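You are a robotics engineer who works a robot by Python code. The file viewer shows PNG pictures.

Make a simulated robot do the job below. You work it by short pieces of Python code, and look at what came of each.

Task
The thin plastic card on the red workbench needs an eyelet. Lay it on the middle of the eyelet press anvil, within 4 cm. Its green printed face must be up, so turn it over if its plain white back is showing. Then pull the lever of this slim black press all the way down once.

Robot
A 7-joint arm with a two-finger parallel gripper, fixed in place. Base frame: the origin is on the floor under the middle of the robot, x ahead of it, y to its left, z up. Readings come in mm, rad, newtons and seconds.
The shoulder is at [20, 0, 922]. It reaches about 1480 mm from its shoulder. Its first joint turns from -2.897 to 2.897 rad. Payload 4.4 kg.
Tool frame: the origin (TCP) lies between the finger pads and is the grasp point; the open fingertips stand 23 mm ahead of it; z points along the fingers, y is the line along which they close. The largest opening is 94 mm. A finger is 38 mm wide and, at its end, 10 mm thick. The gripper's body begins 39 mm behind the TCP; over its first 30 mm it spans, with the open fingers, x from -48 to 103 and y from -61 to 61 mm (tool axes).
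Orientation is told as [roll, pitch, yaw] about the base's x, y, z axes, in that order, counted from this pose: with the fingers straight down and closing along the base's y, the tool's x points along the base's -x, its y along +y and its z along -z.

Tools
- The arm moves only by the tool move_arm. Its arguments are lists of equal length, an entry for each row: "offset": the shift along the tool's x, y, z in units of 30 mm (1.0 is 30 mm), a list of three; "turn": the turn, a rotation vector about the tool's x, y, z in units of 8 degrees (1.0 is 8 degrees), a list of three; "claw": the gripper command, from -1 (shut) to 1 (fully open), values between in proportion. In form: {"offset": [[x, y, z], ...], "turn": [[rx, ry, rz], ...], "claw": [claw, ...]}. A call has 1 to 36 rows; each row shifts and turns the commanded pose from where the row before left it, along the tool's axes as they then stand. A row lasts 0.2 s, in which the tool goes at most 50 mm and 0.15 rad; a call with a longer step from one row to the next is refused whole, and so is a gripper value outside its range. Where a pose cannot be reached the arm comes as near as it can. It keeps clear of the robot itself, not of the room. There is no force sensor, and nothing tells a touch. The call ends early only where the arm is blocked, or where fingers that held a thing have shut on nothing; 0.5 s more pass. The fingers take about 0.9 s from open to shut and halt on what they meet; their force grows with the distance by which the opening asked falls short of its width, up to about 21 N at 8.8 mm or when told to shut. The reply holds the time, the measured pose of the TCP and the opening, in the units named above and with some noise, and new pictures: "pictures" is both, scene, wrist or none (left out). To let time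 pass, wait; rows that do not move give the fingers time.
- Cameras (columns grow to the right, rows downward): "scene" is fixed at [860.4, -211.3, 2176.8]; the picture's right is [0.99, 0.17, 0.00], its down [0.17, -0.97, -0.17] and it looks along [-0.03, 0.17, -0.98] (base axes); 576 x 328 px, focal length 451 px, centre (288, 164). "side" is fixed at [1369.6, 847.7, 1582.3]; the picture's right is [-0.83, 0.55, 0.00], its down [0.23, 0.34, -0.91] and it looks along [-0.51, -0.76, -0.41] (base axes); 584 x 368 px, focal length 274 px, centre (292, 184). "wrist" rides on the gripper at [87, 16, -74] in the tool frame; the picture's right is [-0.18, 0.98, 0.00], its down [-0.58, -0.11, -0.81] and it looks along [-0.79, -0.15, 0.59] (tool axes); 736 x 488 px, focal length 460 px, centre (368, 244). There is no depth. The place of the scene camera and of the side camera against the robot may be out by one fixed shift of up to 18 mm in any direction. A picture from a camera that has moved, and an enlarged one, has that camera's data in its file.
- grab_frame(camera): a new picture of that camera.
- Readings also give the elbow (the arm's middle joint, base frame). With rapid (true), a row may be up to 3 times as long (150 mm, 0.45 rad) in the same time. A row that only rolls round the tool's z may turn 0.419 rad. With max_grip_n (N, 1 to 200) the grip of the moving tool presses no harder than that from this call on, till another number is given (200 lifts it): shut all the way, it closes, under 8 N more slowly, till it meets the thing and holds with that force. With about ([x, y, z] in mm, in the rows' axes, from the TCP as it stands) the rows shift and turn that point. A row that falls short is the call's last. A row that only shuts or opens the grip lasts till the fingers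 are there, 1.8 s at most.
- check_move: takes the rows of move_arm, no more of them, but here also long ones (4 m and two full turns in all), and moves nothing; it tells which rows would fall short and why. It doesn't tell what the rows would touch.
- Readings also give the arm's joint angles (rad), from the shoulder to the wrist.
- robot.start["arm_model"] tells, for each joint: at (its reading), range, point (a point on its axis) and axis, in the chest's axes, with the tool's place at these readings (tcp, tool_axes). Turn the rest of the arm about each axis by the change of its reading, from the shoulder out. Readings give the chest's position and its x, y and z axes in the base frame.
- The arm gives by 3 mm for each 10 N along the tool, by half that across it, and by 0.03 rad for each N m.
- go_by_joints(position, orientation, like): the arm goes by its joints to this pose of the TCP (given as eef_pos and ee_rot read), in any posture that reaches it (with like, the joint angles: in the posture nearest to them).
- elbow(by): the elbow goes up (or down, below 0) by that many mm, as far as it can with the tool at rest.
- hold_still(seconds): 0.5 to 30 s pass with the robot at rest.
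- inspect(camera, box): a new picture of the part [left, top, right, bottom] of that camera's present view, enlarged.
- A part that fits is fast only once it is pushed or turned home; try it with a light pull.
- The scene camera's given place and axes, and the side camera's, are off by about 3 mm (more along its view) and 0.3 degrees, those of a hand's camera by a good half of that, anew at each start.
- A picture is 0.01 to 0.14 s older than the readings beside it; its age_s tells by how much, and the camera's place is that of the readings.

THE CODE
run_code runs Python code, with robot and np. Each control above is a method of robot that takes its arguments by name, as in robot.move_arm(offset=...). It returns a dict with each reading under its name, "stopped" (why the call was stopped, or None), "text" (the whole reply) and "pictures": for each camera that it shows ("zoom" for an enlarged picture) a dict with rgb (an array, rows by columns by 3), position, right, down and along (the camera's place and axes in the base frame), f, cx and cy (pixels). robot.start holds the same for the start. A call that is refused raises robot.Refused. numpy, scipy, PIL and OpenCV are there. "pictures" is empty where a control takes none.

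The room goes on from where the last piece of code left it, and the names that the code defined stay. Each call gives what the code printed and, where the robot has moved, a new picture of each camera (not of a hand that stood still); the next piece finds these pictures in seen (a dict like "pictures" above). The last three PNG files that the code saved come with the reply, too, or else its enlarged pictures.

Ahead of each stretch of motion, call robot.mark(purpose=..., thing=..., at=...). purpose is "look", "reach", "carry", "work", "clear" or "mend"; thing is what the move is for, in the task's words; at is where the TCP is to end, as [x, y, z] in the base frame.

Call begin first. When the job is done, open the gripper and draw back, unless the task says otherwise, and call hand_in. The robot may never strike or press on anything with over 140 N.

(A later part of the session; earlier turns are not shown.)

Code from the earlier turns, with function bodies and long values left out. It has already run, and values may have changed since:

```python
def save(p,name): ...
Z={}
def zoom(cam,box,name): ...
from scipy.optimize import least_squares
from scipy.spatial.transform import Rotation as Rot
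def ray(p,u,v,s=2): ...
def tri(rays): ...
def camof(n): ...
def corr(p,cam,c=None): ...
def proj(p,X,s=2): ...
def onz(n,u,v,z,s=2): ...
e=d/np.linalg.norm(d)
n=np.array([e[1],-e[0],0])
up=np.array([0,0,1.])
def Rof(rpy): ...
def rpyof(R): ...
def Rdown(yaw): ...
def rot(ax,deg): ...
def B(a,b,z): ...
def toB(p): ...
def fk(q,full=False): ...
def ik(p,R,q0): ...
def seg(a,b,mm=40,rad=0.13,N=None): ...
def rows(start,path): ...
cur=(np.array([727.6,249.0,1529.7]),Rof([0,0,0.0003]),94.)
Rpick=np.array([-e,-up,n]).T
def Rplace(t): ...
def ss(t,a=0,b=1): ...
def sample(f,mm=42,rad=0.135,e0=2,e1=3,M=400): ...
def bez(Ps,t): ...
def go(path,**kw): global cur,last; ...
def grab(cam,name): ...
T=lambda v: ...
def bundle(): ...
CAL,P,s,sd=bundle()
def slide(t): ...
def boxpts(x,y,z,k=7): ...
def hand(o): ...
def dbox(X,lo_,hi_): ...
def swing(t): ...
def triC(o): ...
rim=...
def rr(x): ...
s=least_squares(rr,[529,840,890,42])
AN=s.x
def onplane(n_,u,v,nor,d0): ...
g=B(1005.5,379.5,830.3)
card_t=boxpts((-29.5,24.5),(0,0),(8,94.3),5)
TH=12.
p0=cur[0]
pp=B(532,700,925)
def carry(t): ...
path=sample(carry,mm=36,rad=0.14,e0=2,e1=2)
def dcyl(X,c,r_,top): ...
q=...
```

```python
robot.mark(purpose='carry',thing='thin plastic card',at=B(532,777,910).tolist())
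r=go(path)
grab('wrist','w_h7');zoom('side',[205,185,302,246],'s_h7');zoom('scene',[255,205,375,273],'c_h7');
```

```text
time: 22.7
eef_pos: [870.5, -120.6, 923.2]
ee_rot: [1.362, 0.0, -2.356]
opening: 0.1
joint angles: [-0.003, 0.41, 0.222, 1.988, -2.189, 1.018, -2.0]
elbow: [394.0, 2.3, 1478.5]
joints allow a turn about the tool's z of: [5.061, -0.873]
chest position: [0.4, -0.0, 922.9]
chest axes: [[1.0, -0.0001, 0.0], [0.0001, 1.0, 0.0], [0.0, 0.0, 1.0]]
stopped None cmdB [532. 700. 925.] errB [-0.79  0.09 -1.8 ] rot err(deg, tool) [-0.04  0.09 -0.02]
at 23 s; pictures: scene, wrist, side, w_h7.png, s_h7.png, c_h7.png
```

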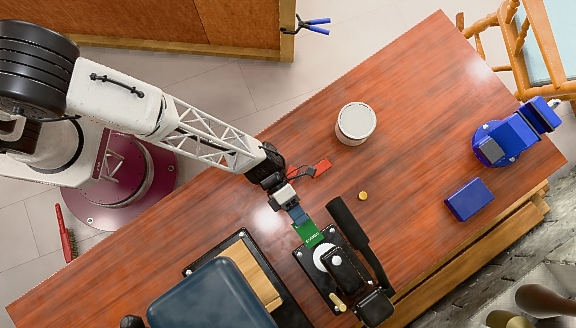

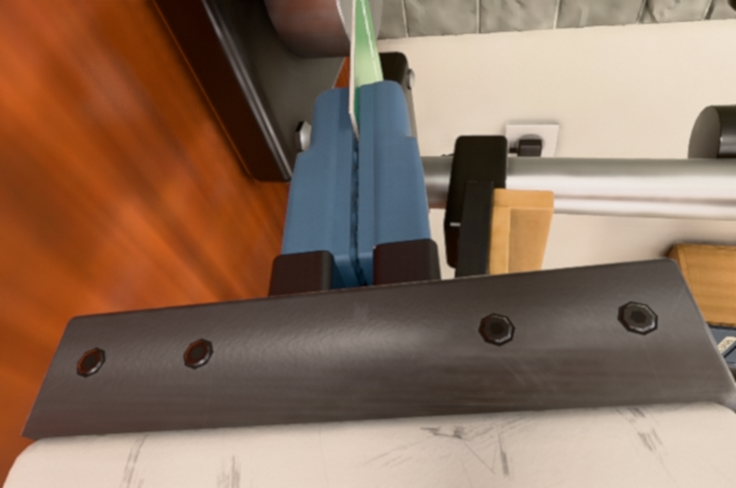

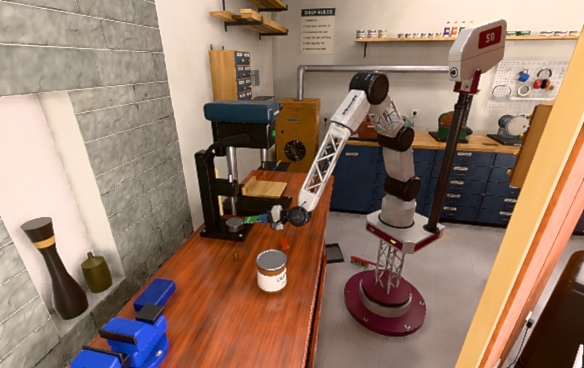

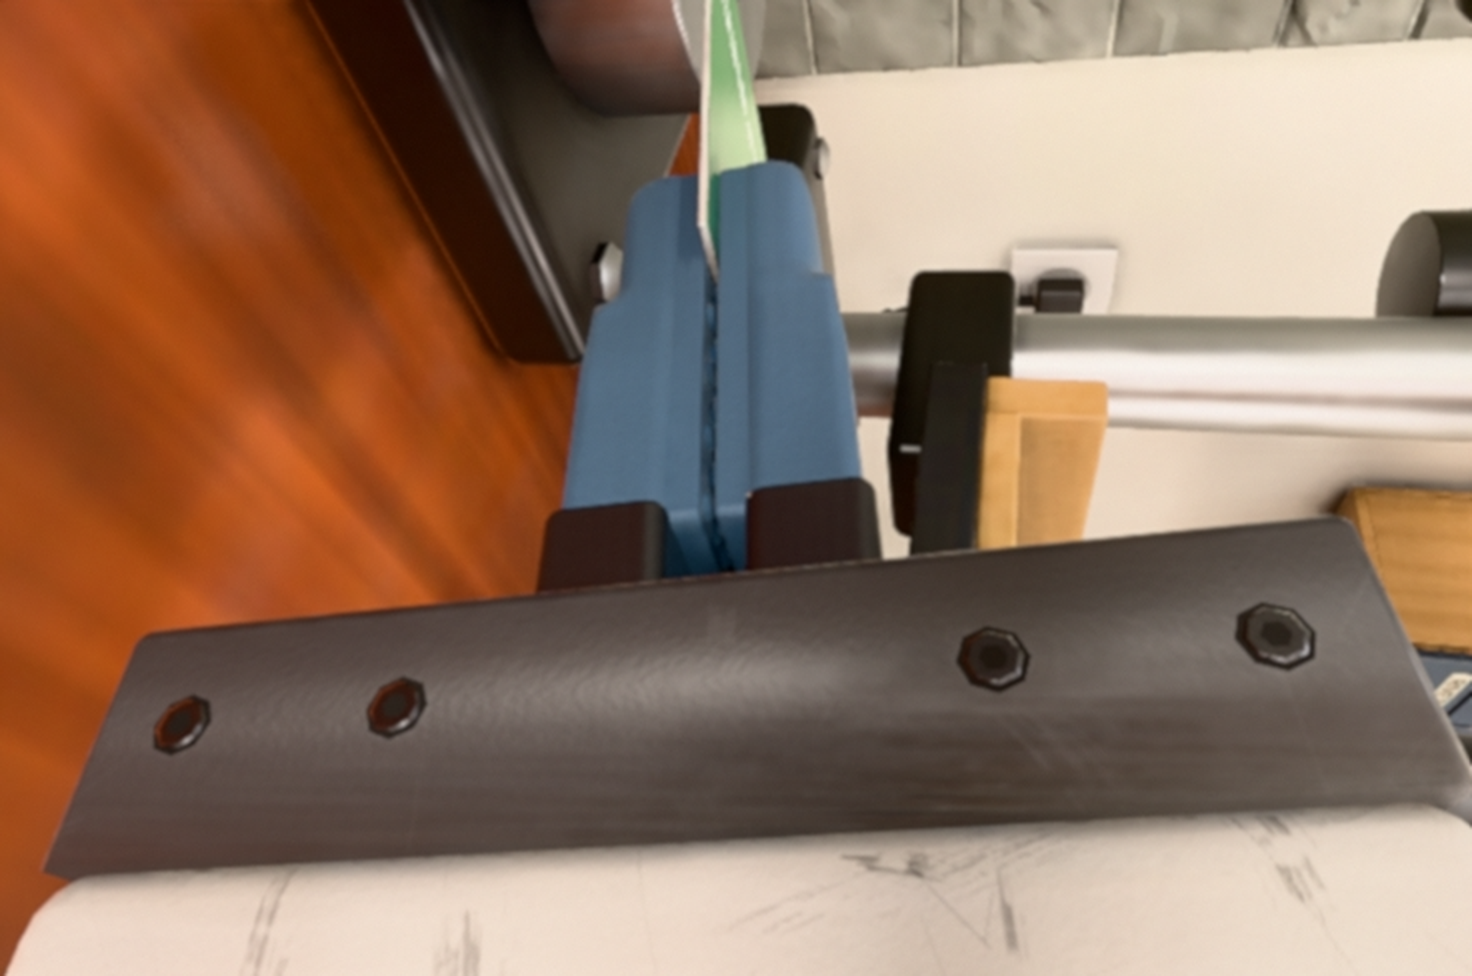

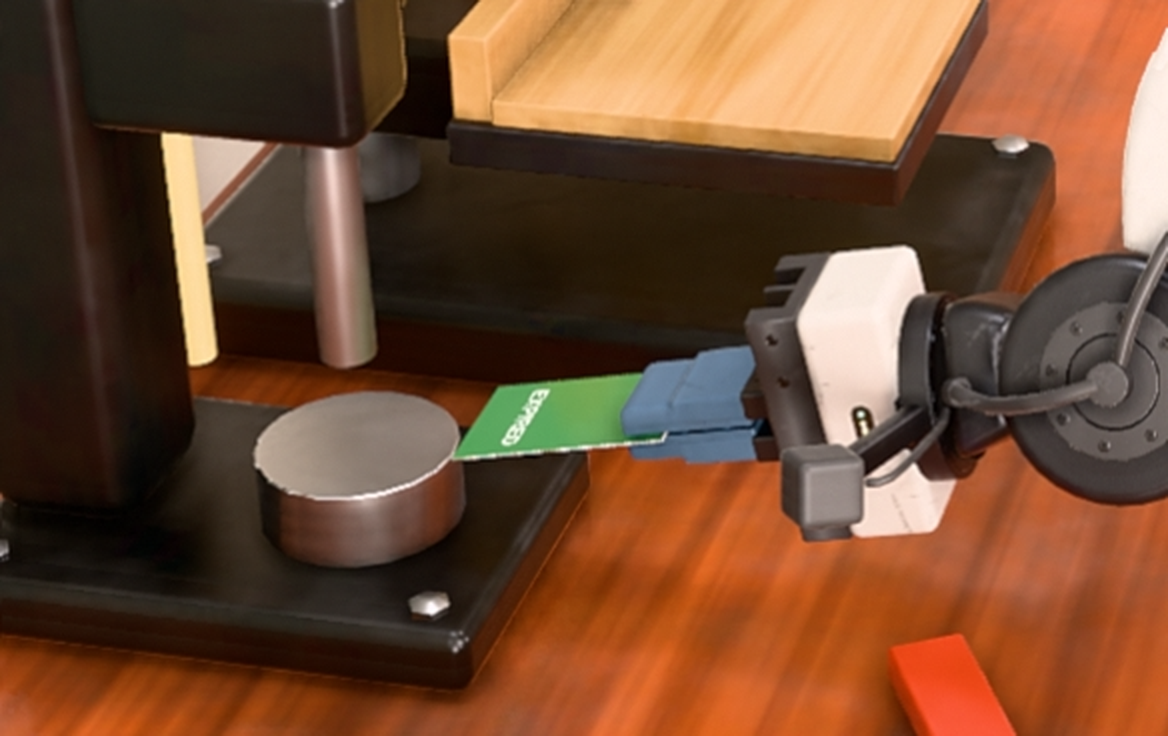

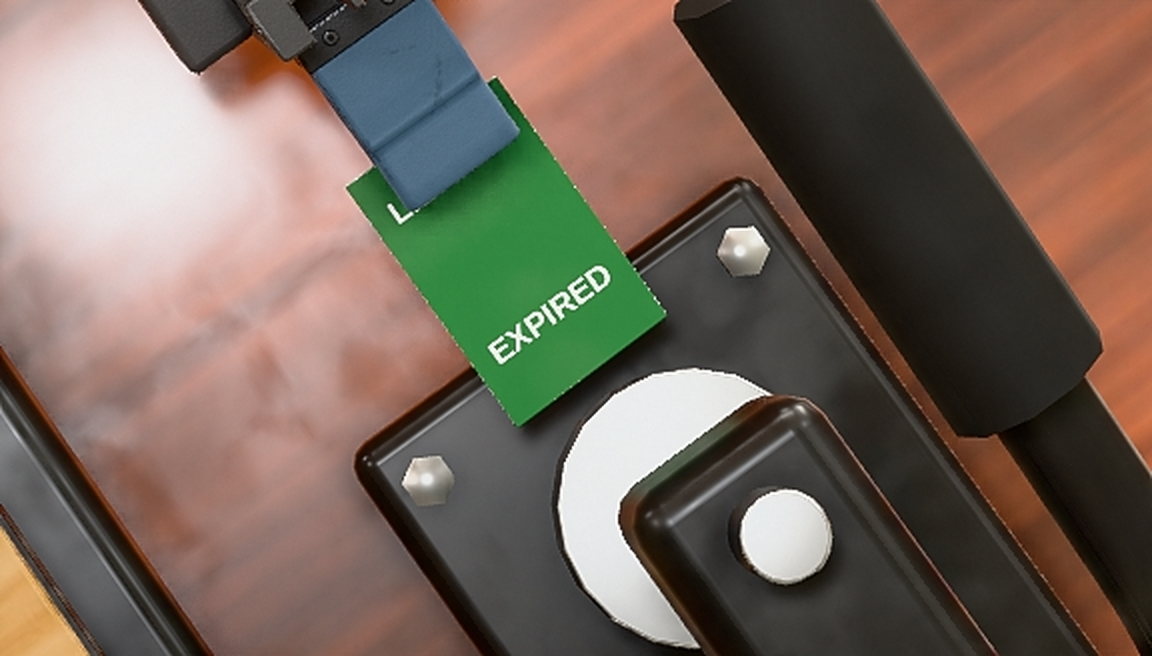

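```python
for o,v in (([('c_h7',666,315),('s_h7',452,459)],[24.5,0,94.3]),([('c_h7',517,427),('s_h7',499,386)],[-29.5,0,94.3]),([('c_h7',497,76),('s_h7',665,441)],[24.5,0,8])):
    x,er=triC(o);print(toB(x),er,'pred',toB(cur[0]+cur[1]@np.array(v)))
x,er=triC([('c_h7',427,481),('w_h7',607,273)]);print(toB(x),er,toB(P['bFL']))
```

```text
[554.   790.14 903.01] [0.06 0.06] pred [556.5  792.24 905.39]
[500.11 790.96 903.62] [0.06 0.06] pred [502.5  792.24 905.39]
[552.87 705.7  920.68] [0.77 0.77] pred [556.5  707.83 923.34]
[471.82 791.12 858.07] [1.71 1.71] [471.16 790.11 859.79]
at 23 s; pictures: none, as the robot has not moved
```

```python
p0=cur[0];pl=B(534.5,778.5,911.0);Rc=cur[1]
path=sample(lambda t:(bez([p0,B(534.5,770,921),pl],t),Rc,0.),mm=22,e0=1,e1=3);print(len(path))
r=go(path)
grab('wrist','w_h8');zoom('side',[205,185,302,246],'s_h8');zoom('scene',[275,222,371,277],'c_h8');
```

```text
6
time: 24.4
eef_pos: [928.0, -172.3, 910.0]
ee_rot: [1.36, 0.0, -2.356]
opening: 0.1
joint angles: [0.065, 0.487, 0.211, 1.88, -2.239, 0.965, -2.014]
elbow: [427.9, -27.4, 1449.5]
joints allow a turn about the tool's z of: [5.061, -0.873]
chest position: [0.4, -0.0, 922.9]
chest axes: [[1.0, 0.0, 0.0], [0.0, 1.0, 0.0], [0.0, 0.0, 1.0]]
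stopped None cmdB [534.5 778.5 911. ] errB [ 0.92 -1.2  -1.  ] rot err(deg, tool) [ 0.08  0.09 -0.02]
at 24 s; pictures: scene, wrist, side, w_h8.png, s_h8.png, c_h8.png
```

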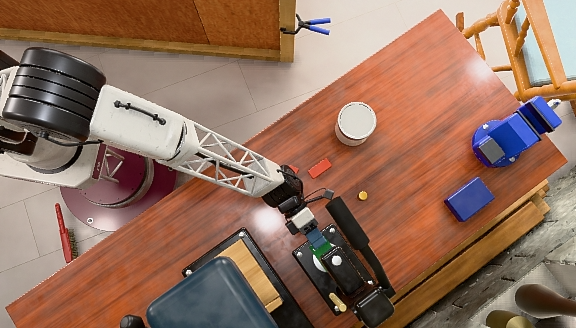

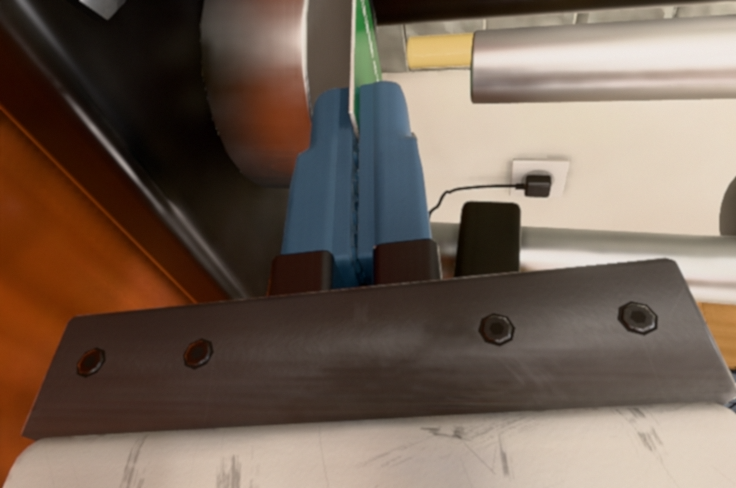

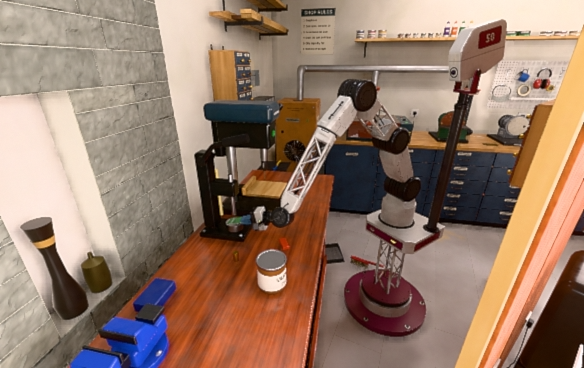

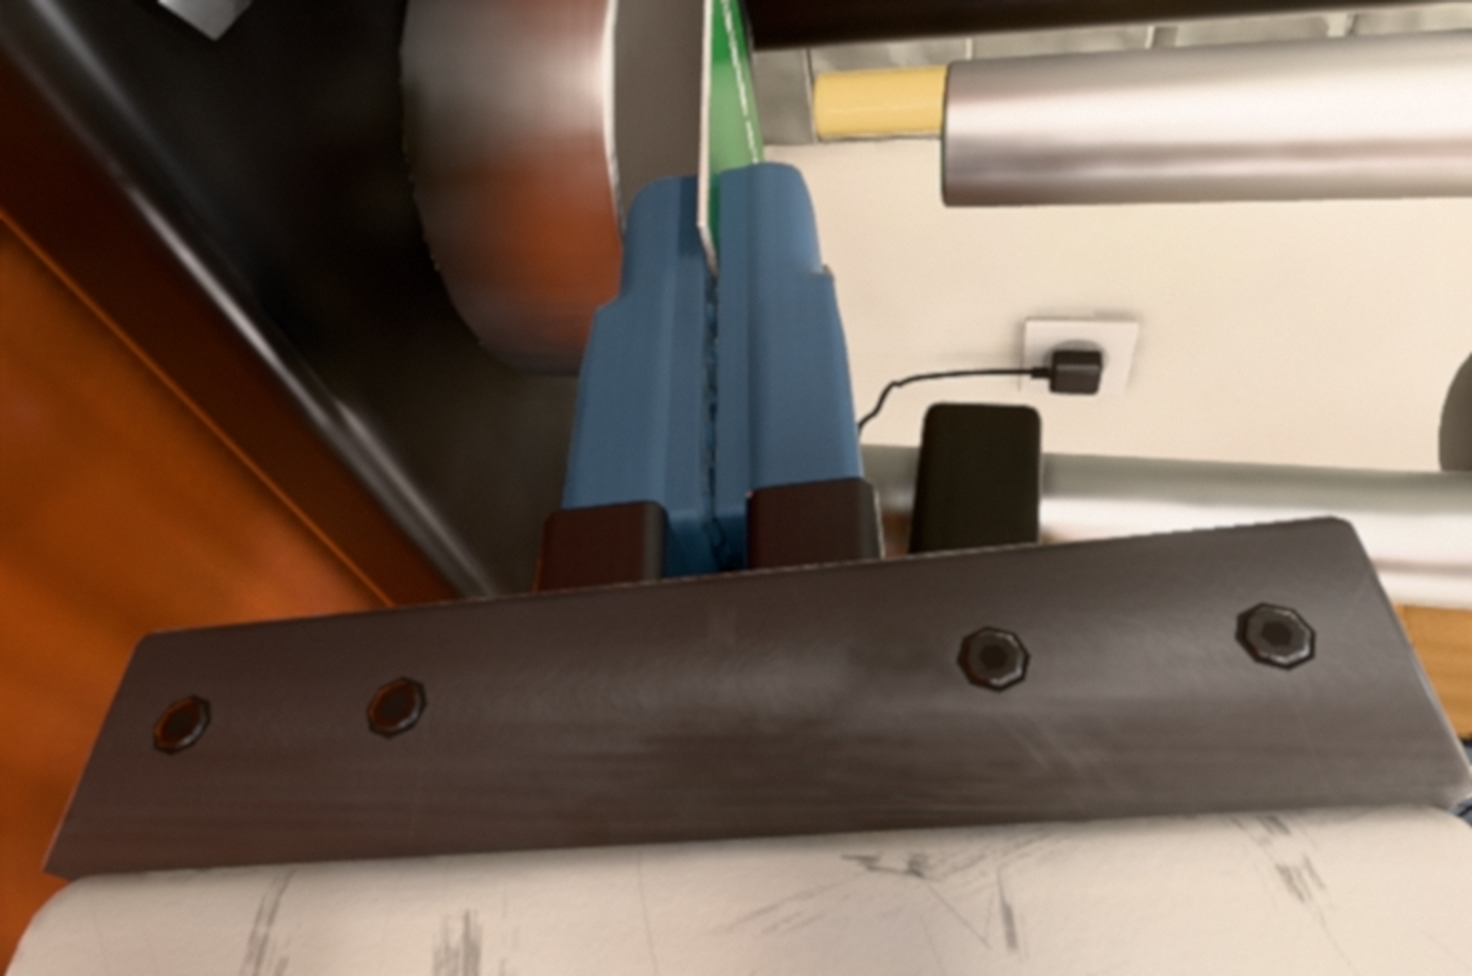

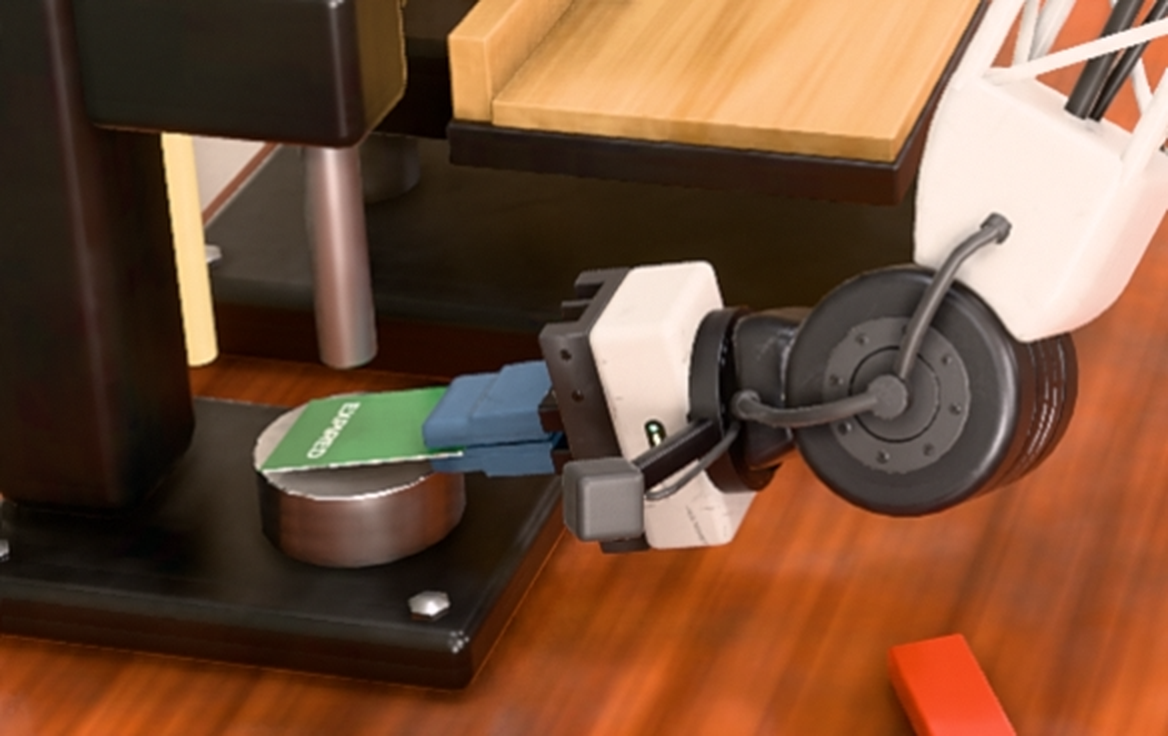

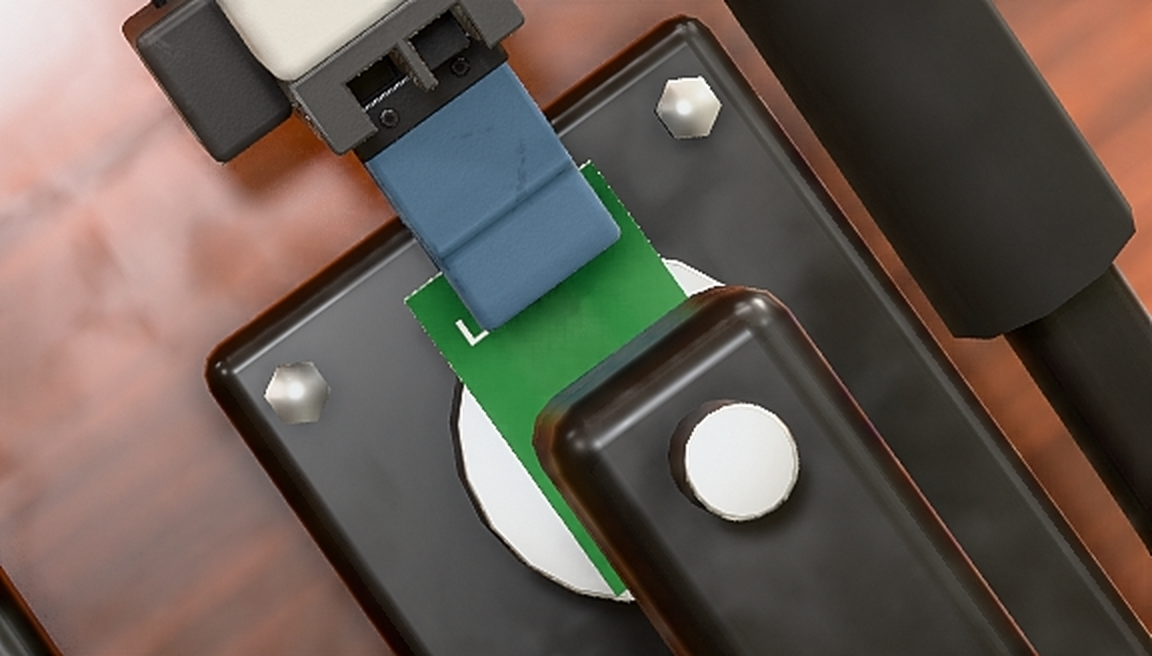

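```python
for o in ([('c_h8',618,596),('s_h8',311,400)],[('c_h8',590,160),('s_h8',461,455)]):
    x,er=triC(o);print(toB(x),er)
robot.mark(purpose='clear',thing='thin plastic card',at=cur[0].tolist())
r=go([(cur[0],cur[1],c) for c in (13,22,31,40,50)])
grab('wrist','w_h9');zoom('side',[205,185,302,246],'s_h9');zoom('scene',[275,222,371,277],'c_h9');
```

```text
[504.29 869.77 890.2 ] [0.14 0.14]
[556.89 784.91 907.22] [0.13 0.13]
time: 27.0
eef_pos: [928.0, -172.2, 910.1]
ee_rot: [1.36, 0.0, -2.356]
opening: 50.0
joint angles: [0.065, 0.487, 0.211, 1.88, -2.239, 0.965, -2.014]
elbow: [427.9, -27.4, 1449.5]
joints allow a turn about the tool's z of: [5.061, -0.873]
chest position: [0.4, -0.0, 922.9]
chest axes: [[1.0, 0.0, 0.0], [0.0, 1.0, 0.0], [0.0, 0.0, 1.0]]
stopped None cmdB [534.5 778.5 911. ] errB [ 0.99 -1.27 -0.9 ] rot err(deg, tool) [ 0.08  0.09 -0.02]
at 27 s; pictures: scene, wrist, side, w_h9.png, s_h9.png, c_h9.png
```

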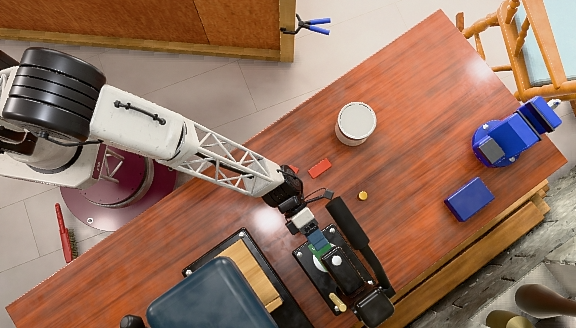

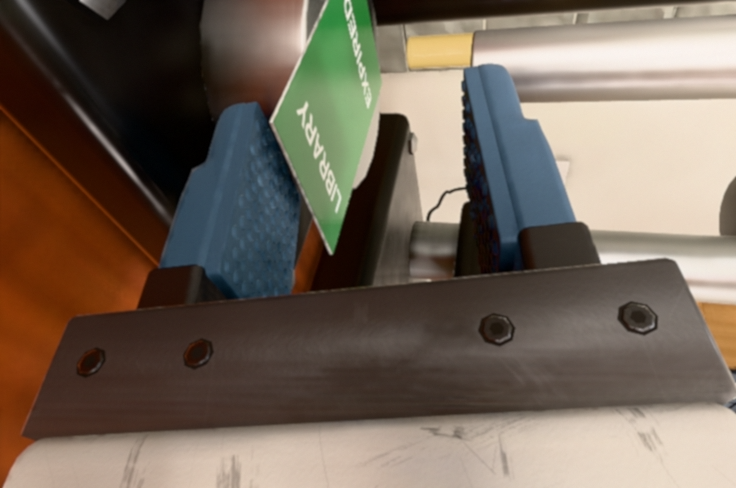

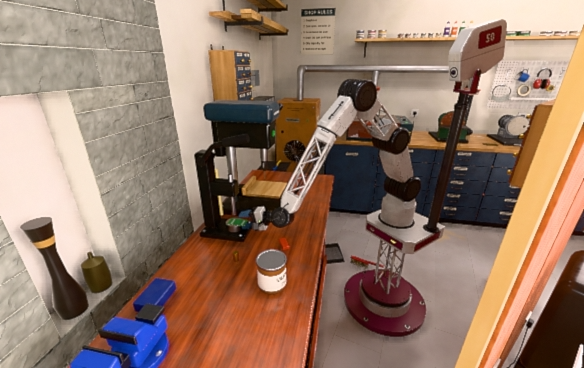

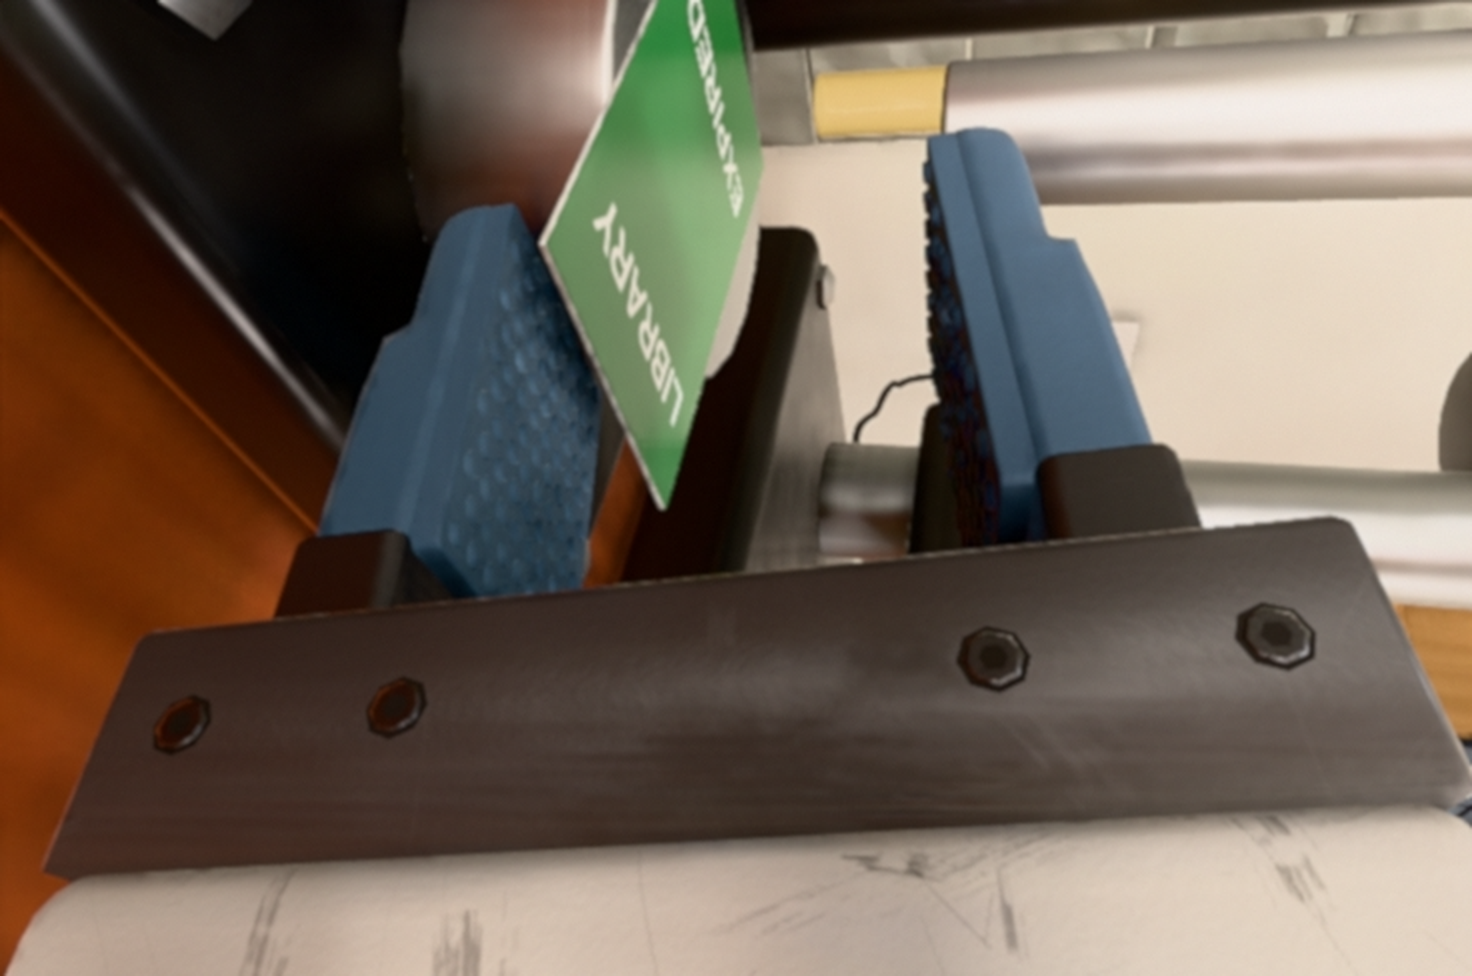

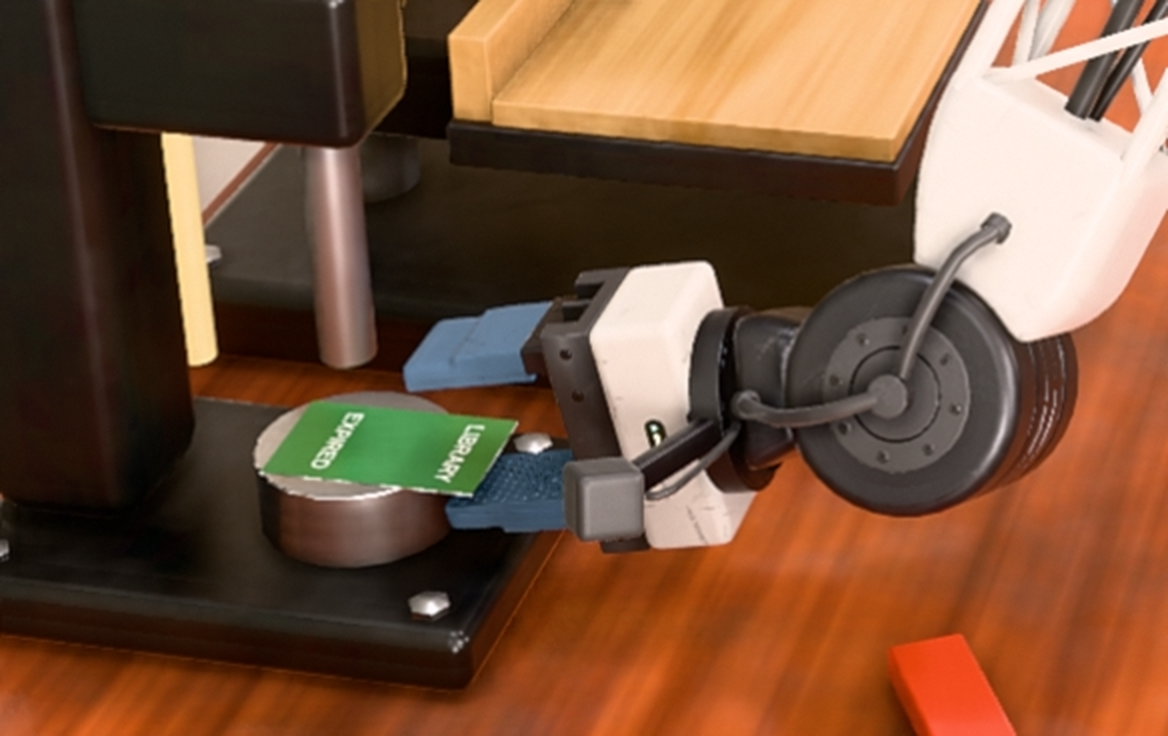

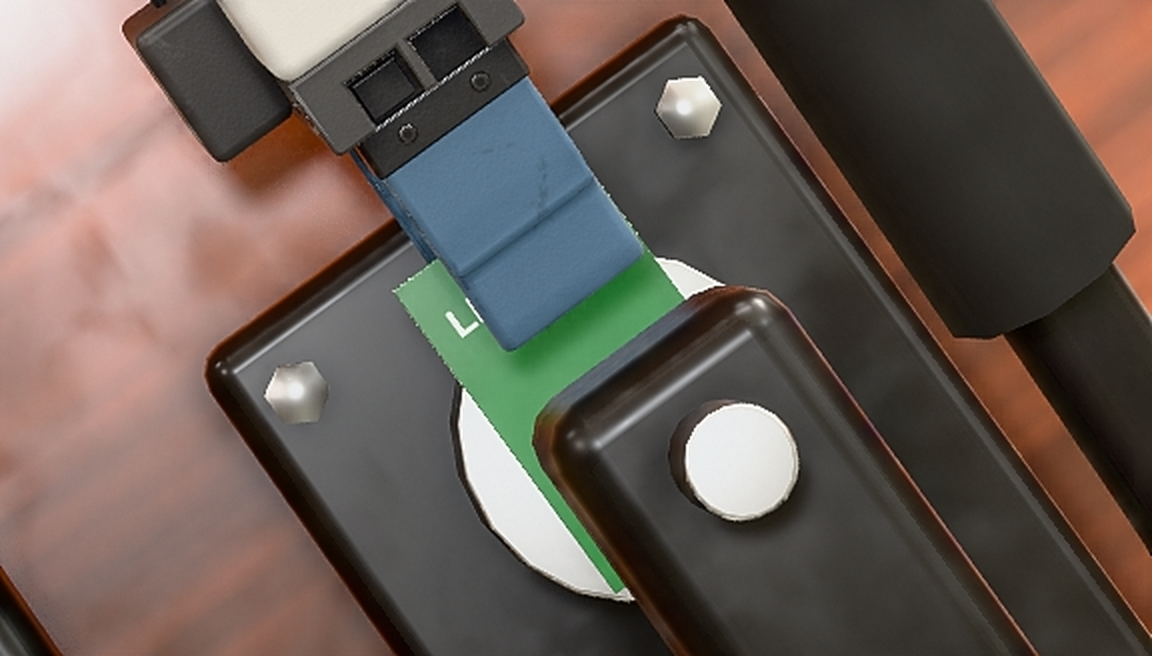

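```python
cs=[]
for o in ([('c_h9',617,592),('s_h9',314,403)],[('c_h9',393,291),('s_h9',518,421),('w_h9',665,509)],[('s_h9',472,494),('w_h9',544,244)]):
    x,er=triC(o);cs.append(toB(x));print(toB(x),er)
print('centre off',(cs[0]+cs[2])/2-AN[:3])
for ee in (576.4,585,590):
    print(ee,'hub',toB(onplane('s_lever',250,443,e,ee)),toB(onplane('s_lever',250,387,e,ee)),toB(onplane('s_lever',255,499,e,ee)))
for nm,u,v in (('rod0',258,441),('bend',392,256),('h0',528,213),('h1',815,157),('h1top',803,102),('h1bot',826,211)):
    print(nm,toB(onplane('s_lever',u,v,e,576.4)))
for u,v in ((935,185),(993,280),(475,415),(598,587)): print(toB(onz('c_col',u,v,1200)))
for u,v,z in ((242,208,1309),(386,110,1309),(527,627,1287),(668,535,1287)): print(toB(onz('c_lever',u,v,z)))
print('head top',[toB(onz('c_anvil',u,v,1095)) for u,v in ((416,525),(655,382))])
```

```text
[504.57 868.77 889.1 ] [0.4 0.4]
[502.91 783.49 889.9 ] [0.55 0.57 1.1 ]
[560.86 780.25 892.3 ] [0.53 0.53]
centre off [  3.14 -15.2    1.78]
576.4 hub [ 576.4   943.44 1197.18] [ 576.4   940.43 1217.77] [ 576.4   944.58 1176.4 ]
585 hub [ 585.    938.3  1200.48] [ 585.    935.32 1220.89] [ 585.    939.43 1179.89]
590 hub [ 590.    935.32 1202.4 ] [ 590.    932.35 1222.7 ] [ 590.    936.44 1181.91]
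rod0 [ 576.4   940.28 1198.13]
bend [ 576.4   881.34 1267.72]
h0 [ 576.4   830.68 1285.28]
h1 [ 576.4   729.31 1309.33]
h1top [ 576.4   732.13 1327.08]
h1bot [ 576.4   726.77 1291.65]
[ 587.7   938.65 1200.  ]
[ 585.96  959.11 1200.  ]
[ 489.96  921.41 1200.  ]
[ 490.19  960.14 1200.  ]
[ 559.06  728.87 1309.  ]
[ 594.16  729.76 1309.  ]
[ 558.64  829.6  1287.  ]
[ 592.81  831.5  1287.  ]
head top [array([ 501.05,  816.56, 1095.  ]), array([ 555.74,  821.57, 1095.  ])]
at 27 s; pictures: none, as the robot has not moved
```

```python
print('drill head',[ (toB(x),er) for x,er in [triC([('c_0',231*2,260*2),('s_0',270*2,113*2)])]])
for o in ([('c_anvil',634,393),('w_press',309,437),('s_lever',640,712)],[('c_anvil',457,520),('w_press',178,383)]): x,er=triC(o);print('head',toB(x),er)
PV=B(576.4,939.5,1199);hd=-n*np.cos(np.radians(13.3))+up*np.sin(np.radians(13.3));HE=B(576.4,729.3,1309.3)
bias=B(2.0,1.0,1.8)   # command minus fixed-camera position, as seen with the card
Rg=rot(e,103.3)@np.array([up,-e,n]).T
G=HE-15*hd
def dseg(X,a,b):
    t=np.clip((X-a)@(b-a)/((b-a)@(b-a)),0,1);return np.linalg.norm(X-a-t[:,None]*(b-a),axis=1).min()
p0,Ra,_=cur;rv=Rot.from_matrix(Ra.T@Rg).as_rotvec();print(np.degrees(np.linalg.norm(rv)))
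p1=p0-n*36;Gc=G+bias
def reach(t):
    if t<.1: return (p0+(p1-p0)*t/.1,Ra,50.)
    t=(t-.1)/.9
    return (bez([p1,p1-n*70,B(570,610,1200),Gc+hd*130+up*25,Gc],t),Ra@Rot.from_rotvec(rv*ss(t,0.1,0.92)).as_matrix(),50+20*ss(t,.3,.6))
path=sample(reach,mm=36,rad=0.14,e0=2,e1=3);print(len(path))
q=np.array(last['joint angles'])
for p,R,c in path:
    q,er=ik(p,R,q);J=fk(q,True)[2];w=toB(J[5])
    Hw=p+np.concatenate(list(hand(c).values()))@R.T;H=toB(Hw)
    fa=np.linspace(J[4],J[5],20)
    print(toB(p),np.array([dbox(H,(0,416,700),(1300,1000,830)),dbox(H,(502,781,888),(560,870,891)),dseg(Hw,HE,HE-104*hd)-17.5,dseg(np.r_[fa,np.linspace(J[5],p-R[:,2]*100,5)],HE,HE-104*hd),dbox(toB(fa),(200,680,1150),(400,1000,1420))]),w,q[4:])
print(robot.check_move(**rows(cur,path))['text'])
def arc(phi,c=0.): return (PV+bias+rot(e,-phi)@(G-PV),rot(e,-phi)@Rg,c)
for phi in range(0,91,10):
    p,R,c=arc(phi);q,er=ik(p,R,q);H=toB(p-bias+np.concatenate(list(hand(34).values()))@R.T)
    print(phi,toB(p),toB(fk(q,True)[2][5]),q,round(er,1),dbox(H,(505,816,1033),(555,920,1097)).round(1))
print(robot.check_move(**rows(cur,path[1::2]+[arc(a) for a in range(0,91,10)]))['text'])
```

```text
drill head [(array([ 361.25,  704.25, 1369.8 ]), array([6., 6.]))]
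head [ 550.98  820.14 1094.46] [0.8  0.46 0.68]
head [ 508.32  820.57 1093.65] [0.09 0.09]
120.75337222514607
22
[534.5  766.67 911.  ] [ 29.44   5.61 301.57 306.18 179.35] [534.5  593.56 947.89] [-2.23  0.98 -2.01]
[534.5 743.  911. ] [ 29.44  20.75 307.02 319.85 197.19] [534.5  569.89 947.89] [-2.22  0.99 -2.  ]
[536.61 713.6  928.58] [ 47.03  49.8  296.6  333.51 218.38] [536.65 540.49 965.51] [-2.19  1.   -2.02]
[540.09 694.75 958.37] [ 77.41  75.97 269.42 333.38 230.76] [ 545.94  523.09 1001.13] [-2.08  0.98 -2.07]
[543.77 680.68 990.73] [111.53 104.94 236.62 322.06 238.81] [ 560.35  513.07 1045.13] [-1.91  0.94 -2.14]
[ 547.37  669.81 1023.01] [146.95 135.08 203.15 289.79 245.78] [ 575.71  509.21 1091.81] [-1.7   0.92 -2.24]
[ 550.56  661.8  1052.29] [177.1  162.75 172.67 259.83 251.9 ] [ 589.14  510.5  1135.64] [-1.49  0.91 -2.34]
[ 553.49  655.64 1079.56] [202.74 188.51 144.54 232.03 255.23] [ 600.45  515.68 1177.2 ] [-1.3   0.93 -2.43]
[ 556.21  650.86 1105.41] [227.42 213.01 118.64 206.17 254.78] [ 609.56  524.07 1216.8 ] [-1.11  0.97 -2.51]
[ 558.78  647.25 1130.15] [251.73 236.61  95.16 182.28 251.15] [ 616.38  535.21 1254.48] [-0.95  1.02 -2.57]
[ 561.22  644.69 1153.96] [276.02 259.48  70.46 160.54 244.52] [ 620.86  548.7  1290.19] [-0.8   1.08 -2.62]
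[ 563.54  643.18 1176.96] [300.46 281.73  45.77 141.3  235.51] [ 622.97  564.23 1323.8 ] [-0.66  1.14 -2.64]
[ 565.75  642.76 1199.22] [325.13 303.33  23.38 125.02 224.02] [ 622.73  581.51 1355.2 ] [-0.53  1.21 -2.65]
[ 567.87  643.53 1220.79] [350.   324.23   3.27 112.27 210.39] [ 620.2   600.32 1384.26] [-0.41  1.28 -2.65]
[ 569.9   645.72 1241.68] [374.75 344.26  -9.15 103.55 196.51] [ 615.47  620.54 1410.85] [-0.29  1.35 -2.64]
[ 571.86  649.74 1261.89] [398.6  363.1   -1.    99.1  183.23] [ 608.69  642.23 1434.85] [-0.18  1.42 -2.61]
[ 573.75  656.41 1281.36] [419.91 380.46  11.56  98.62 170.4 ] [ 600.02  665.88 1456.14] [-0.08  1.48 -2.58]
[ 575.61  667.85 1299.94] [440.26 395.81  17.26 101.19 157.64] [ 589.72  693.28 1474.53] [ 0.03  1.54 -2.53]
[ 577.52  693.19 1315.72] [457.57 403.84  19.95 104.91 141.75] [ 579.11  732.25 1488.34] [ 0.13  1.6  -2.49]
[ 578.24  719.6  1315.77] [457.81 399.64  15.66 104.65 130.87] [ 578.14  760.32 1488.02] [ 0.14  1.62 -2.5 ]
[ 578.39  736.66 1310.95] [452.99 393.17  15.52 103.32 122.52] [ 578.29  777.38 1483.2 ] [ 0.14  1.62 -2.51]
[ 578.4   744.9  1307.65] [449.69 389.32  15.52 102.   117.92] [ 578.3   785.62 1479.9 ] [ 0.14  1.62 -2.52]
every row is in reach
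0 [ 578.4   744.9  1307.65] [ 578.3   785.62 1479.9 ] [ 0.16  0.52 -0.16  1.35  0.14  1.62 -2.52] 0.0 190.0
10 [ 578.4   729.32 1272.06] [ 578.31  739.52 1448.77] [ 0.13  0.45 -0.13  1.47  0.04  1.4  -2.49] 0.0 163.5
20 [ 578.4   720.15 1234.31] [ 578.31  699.51 1410.1 ] [ 0.1   0.4  -0.1   1.57 -0.08  1.19 -2.43] 0.0 136.0
30 [ 578.4   717.68 1195.53] [ 578.31  666.83 1365.07] [ 0.07  0.36 -0.07  1.65 -0.23  0.98 -2.32] 0.0 108.1
40 [ 578.4   721.98 1156.92] [ 578.3   642.47 1315.06] [ 0.06  0.34 -0.04  1.72 -0.43  0.8  -2.16] 0.0 80.6
50 [ 578.4   732.92 1119.64] [ 578.31  627.16 1261.58] [ 0.04  0.34  0.01  1.77 -0.72  0.66 -1.9 ] 0.0 55.4
60 [ 578.4   750.16 1084.83] [ 578.32  621.38 1206.26] [ 0.04  0.34  0.08  1.77 -1.11  0.59 -1.54] 0.1 35.7
70 [ 578.4   773.19 1053.54] [ 578.33  625.28 1150.76] [ 0.04  0.34  0.18  1.75 -1.52  0.6  -1.17] 0.1 12.8
80 [ 578.4   801.31 1026.72] [ 578.33  638.75 1096.77] [ 0.05  0.36  0.26  1.71 -1.85  0.7  -0.87] 0.0 0.0
90 [ 578.4   833.65 1005.2 ] [ 578.33  661.4  1045.94] [ 0.07  0.4   0.31  1.66 -2.09  0.83 -0.67] 0.0 5.4
every row is in reach
at 27 s; pictures: scene, wrist, side
```

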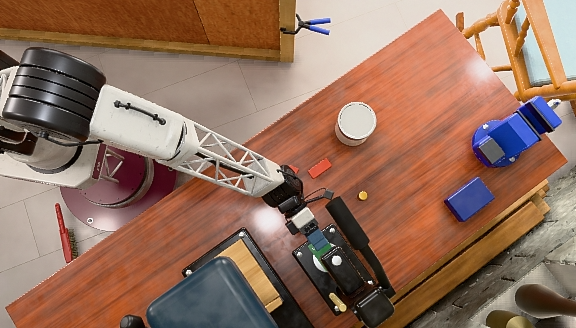

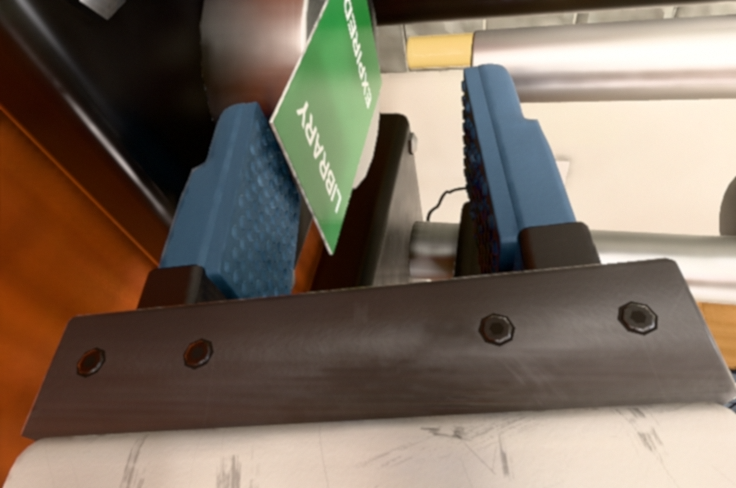

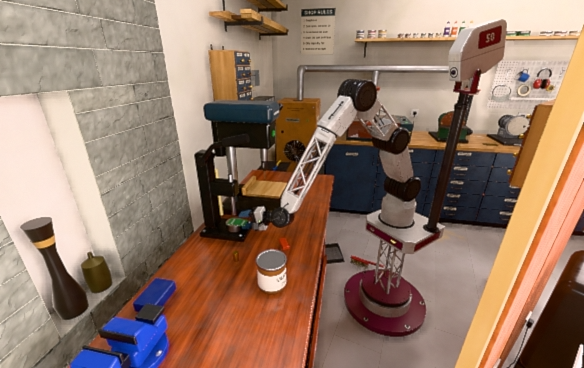

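```python
def reach(t):
    if t<.1: return (p0+(p1-p0)*t/.1,Ra,50.)
    t=(t-.1)/.9
    return (bez([p1,p1-n*70,B(550,545,1230),Gc+hd*150+up*45,Gc],t),Ra@Rot.from_rotvec(rv*ss(t,0.1,0.9)).as_matrix(),50+20*ss(t,.3,.6))
path=sample(reach,mm=36,rad=0.14,e0=2,e1=3);print(len(path))
for p,R,c in path:
    Hw=p+np.concatenate(list(hand(c).values()))@R.T;H=toB(Hw)
    print(toB(p),np.array([dbox(H,(0,416,700),(1300,1000,830)),dbox(H,(502,781,888),(560,870,891))]+[dseg(p+v@R.T,HE,HE-104*hd)-17.5 for v in hand(c).values()]))
print(robot.check_move(**rows(cur,path))['text'])
```

```text
23
[534.5  766.67 911.  ] [ 29.44   5.61 323.68 301.58 326.49]
[534.5  742.99 911.  ] [ 29.44  20.76 328.62 307.02 331.91]
[535.38 712.63 927.59] [ 46.03  50.6  319.4  297.83 322.88]
[536.99 690.6  955.31] [ 74.16  78.67 296.99 274.22 298.47]
[538.92 672.68 985.88] [106.04 108.63 268.67 245.35 267.82]
[ 541.08  657.49 1017.89] [140.57 140.35 239.   215.01 234.3 ]
[ 543.36  645.05 1049.32] [174.82 171.48 210.29 185.68 200.32]
[ 545.59  635.41 1078.26] [202.18 199.75 183.96 159.65 168.19]
[ 547.8   627.82 1105.46] [228.08 226.03 159.91 136.38 137.8 ]
[ 550.03  621.93 1131.33] [253.26 250.86 138.37 116.04 108.65]
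[ 552.28  617.56 1156.1 ] [278.16 274.52 119.64  98.85  81.3 ]
[ 554.57  614.64 1179.91] [303.02 297.17 104.06  85.14  55.82]
[ 556.91  613.2  1202.85] [327.95 318.87  91.87  75.28  32.47]
[ 559.31  613.33 1224.97] [352.96 339.59  83.07  69.22  12.47]
[ 561.8   615.24 1246.28] [377.94 359.22  77.19  65.2    1.79]
[ 564.4   619.32 1266.77] [402.51 377.54  71.67  59.56   8.44]
[ 567.17  626.3  1286.35] [424.26 394.02  65.9   52.98  17.08]
[ 570.21  637.88 1304.83] [444.53 408.44  58.58  45.65  27.29]
[ 573.91  660.25 1321.41] [462.8  417.11  43.56  35.71  40.96]
[ 577.02  695.   1325.3 ] [467.34 412.68  20.88  29.46  50.41]
[ 578.1   720.73 1318.77] [460.81 402.48  15.81  28.77  50.07]
[ 578.37  737.02 1311.73] [453.78 393.92  15.53  25.69  47.02]
[ 578.4   744.9  1307.65] [449.69 389.32  15.52  23.53  44.88]
every row is in reach
at 27 s; pictures: scene, wrist, side
```

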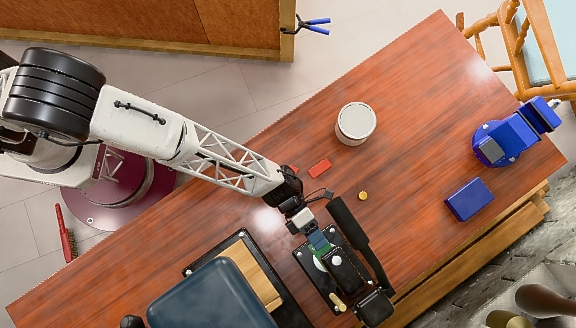

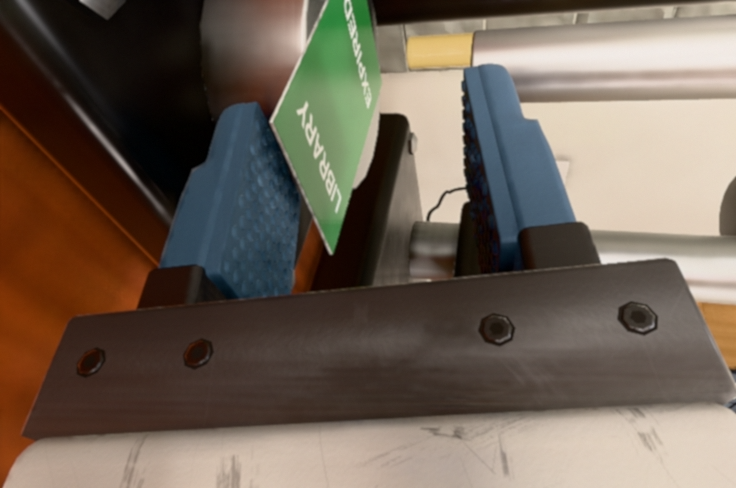

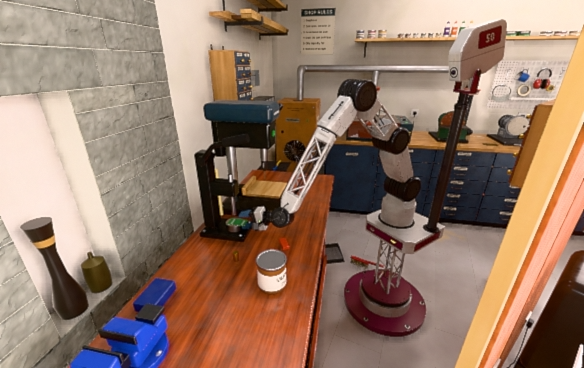

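```python
Rb=np.array([e,up,n]).T
def mk(a0,a1,b0,b1,nn,h):
    def reach(t):
        if t<.1: return (p0+(p1-p0)*t/.1,Ra,50.)
        t=(t-.1)/.9
        return (bez([p1,p1-n*70,B(570,nn,1230),Gc+hd*150+up*h,Gc],t),rot(e,TH+(103.3-TH)*ss(t,a0,a1))@Rb@rot([0,0,1],90*ss(t,b0,b1)),50+20*ss(t,.3,.6))
    return reach
for par in [(.1,.7,.3,.92,545,45),(.1,.7,.4,.92,545,45),(.3,1,.1,.7,545,45),(.2,1,.1,.8,545,45),(.2,1,.1,.8,510,55),(.1,.8,.2,.95,520,55)]:
    f=mk(*par);m=[];q=np.array(last['joint angles']);Q=[]
    for t in np.linspace(.1,1,40):
        p,R,c=f(t);m.append([dseg(p+v@R.T,HE,HE-104*hd)-17.5 for v in hand(c).values()]);q,er=ik(p,R,q);Q.append(q)
    Q=np.array(Q)
    print(par,np.min(m,0),len(sample(f,mm=36,rad=0.14)),Q[:,4:].min(0),Q[:,4:].max(0),np.abs(np.diff(Q,axis=0)).sum(0))
```

```text
(0.1, 0.7, 0.3, 0.92, 545, 45) [15.52 23.53 -6.21] 26 [-2.22  0.6  -3.  ] [ 0.15  1.64 -2.  ] [0.32 0.66 0.69 0.96 2.38 1.46 1.54]
(0.1, 0.7, 0.4, 0.92, 545, 45) [15.52 20.71  2.06] 27 [-2.22  0.6  -3.  ] [ 0.15  1.64 -2.  ] [0.37 0.68 0.69 0.97 2.38 1.46 1.54]
(0.3, 1, 0.1, 0.7, 545, 45) [15.52 23.53 44.88] 26 [-2.22  0.73 -2.52] [ 0.14  1.62 -1.57] [0.39 0.68 0.36 0.78 2.35 1.18 1.42]
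(0.2, 1, 0.1, 0.8, 545, 45) [15.52 23.53 44.85] 25 [-2.22  0.7  -2.52] [ 0.14  1.62 -1.9 ] [0.36 0.63 0.38 0.77 2.35 1.24 0.76]
(0.2, 1, 0.1, 0.8, 510, 55) [15.52 23.53 44.88] 25 [-2.22  0.71 -2.52] [ 0.14  1.62 -1.9 ] [0.39 0.66 0.38 0.8  2.35 1.22 0.76]
(0.1, 0.8, 0.2, 0.95, 520, 55) [15.52 23.53  3.58] 25 [-2.22  0.63 -3.  ] [ 0.15  1.62 -2.  ] [0.31 0.54 0.43 0.8  2.38 1.39 1.53]
at 27 s; pictures: none, as the robot has not moved
```

```python
f=mk(.2,1,.1,.8,545,45)
back=[f(.04),f(.1)]
path=sample(lambda t:f(.1+.9*t),mm=36,rad=0.14,e0=1,e1=3)
ck=robot.check_move(**rows(cur,back+path))['text'];print(ck)
if 'every row' in ck:
    robot.mark(purpose='clear',thing='thin plastic card',at=p1.tolist())
    r=go(back)
    robot.mark(purpose='reach',thing='lever of the eyelet press',at=Gc.tolist())
    r=go(path)
grab('wrist','w_l1');zoom('side',[180,115,277,176],'s_l1');zoom('side',[180,185,277,246],'s_b1');
```

```text
every row is in reach
time: 27.9
eef_pos: [902.6, -147.9, 911.4]
ee_rot: [1.362, 0.0, -2.356]
opening: 50.0
joint angles: [0.033, 0.456, 0.225, 1.923, -2.22, 0.995, -2.0]
elbow: [420.2, -15.8, 1458.2]
joints allow a turn about the tool's z of: [5.061, -0.873]
chest position: [0.4, -0.0, 922.9]
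chest axes: [[1.0, 0.0, 0.0], [0.0, 1.0, 0.0], [0.0, 0.0, 1.0]]
stopped None cmdB [534.5 742.5 911. ] errB [ 0.17 -0.41  0.4 ] rot err(deg, tool) [-0.04  0.09 -0.02]
time: 32.8
eef_pos: [934.4, -120.0, 1306.1]
ee_rot: [0.001, -0.231, 2.358]
opening: 69.7
joint angles: [0.155, 0.497, -0.12, 1.333, 0.134, 1.621, -2.519]
elbow: [349.9, -51.9, 1515.7]
joints allow a turn about the tool's z of: [5.411, -0.349]
chest position: [0.4, -0.0, 922.9]
chest axes: [[1.0, 0.0, 0.0], [0.0, 1.0, 0.0], [0.0, 0.0, 1.0]]
stopped None cmdB [ 578.4   744.9  1307.65] errB [-1.52 -0.11 -1.55] rot err(deg, tool) [-0.1   0.06 -0.18]
at 33 s; pictures: scene, wrist, side, w_l1.png, s_l1.png, s_b1.png
```

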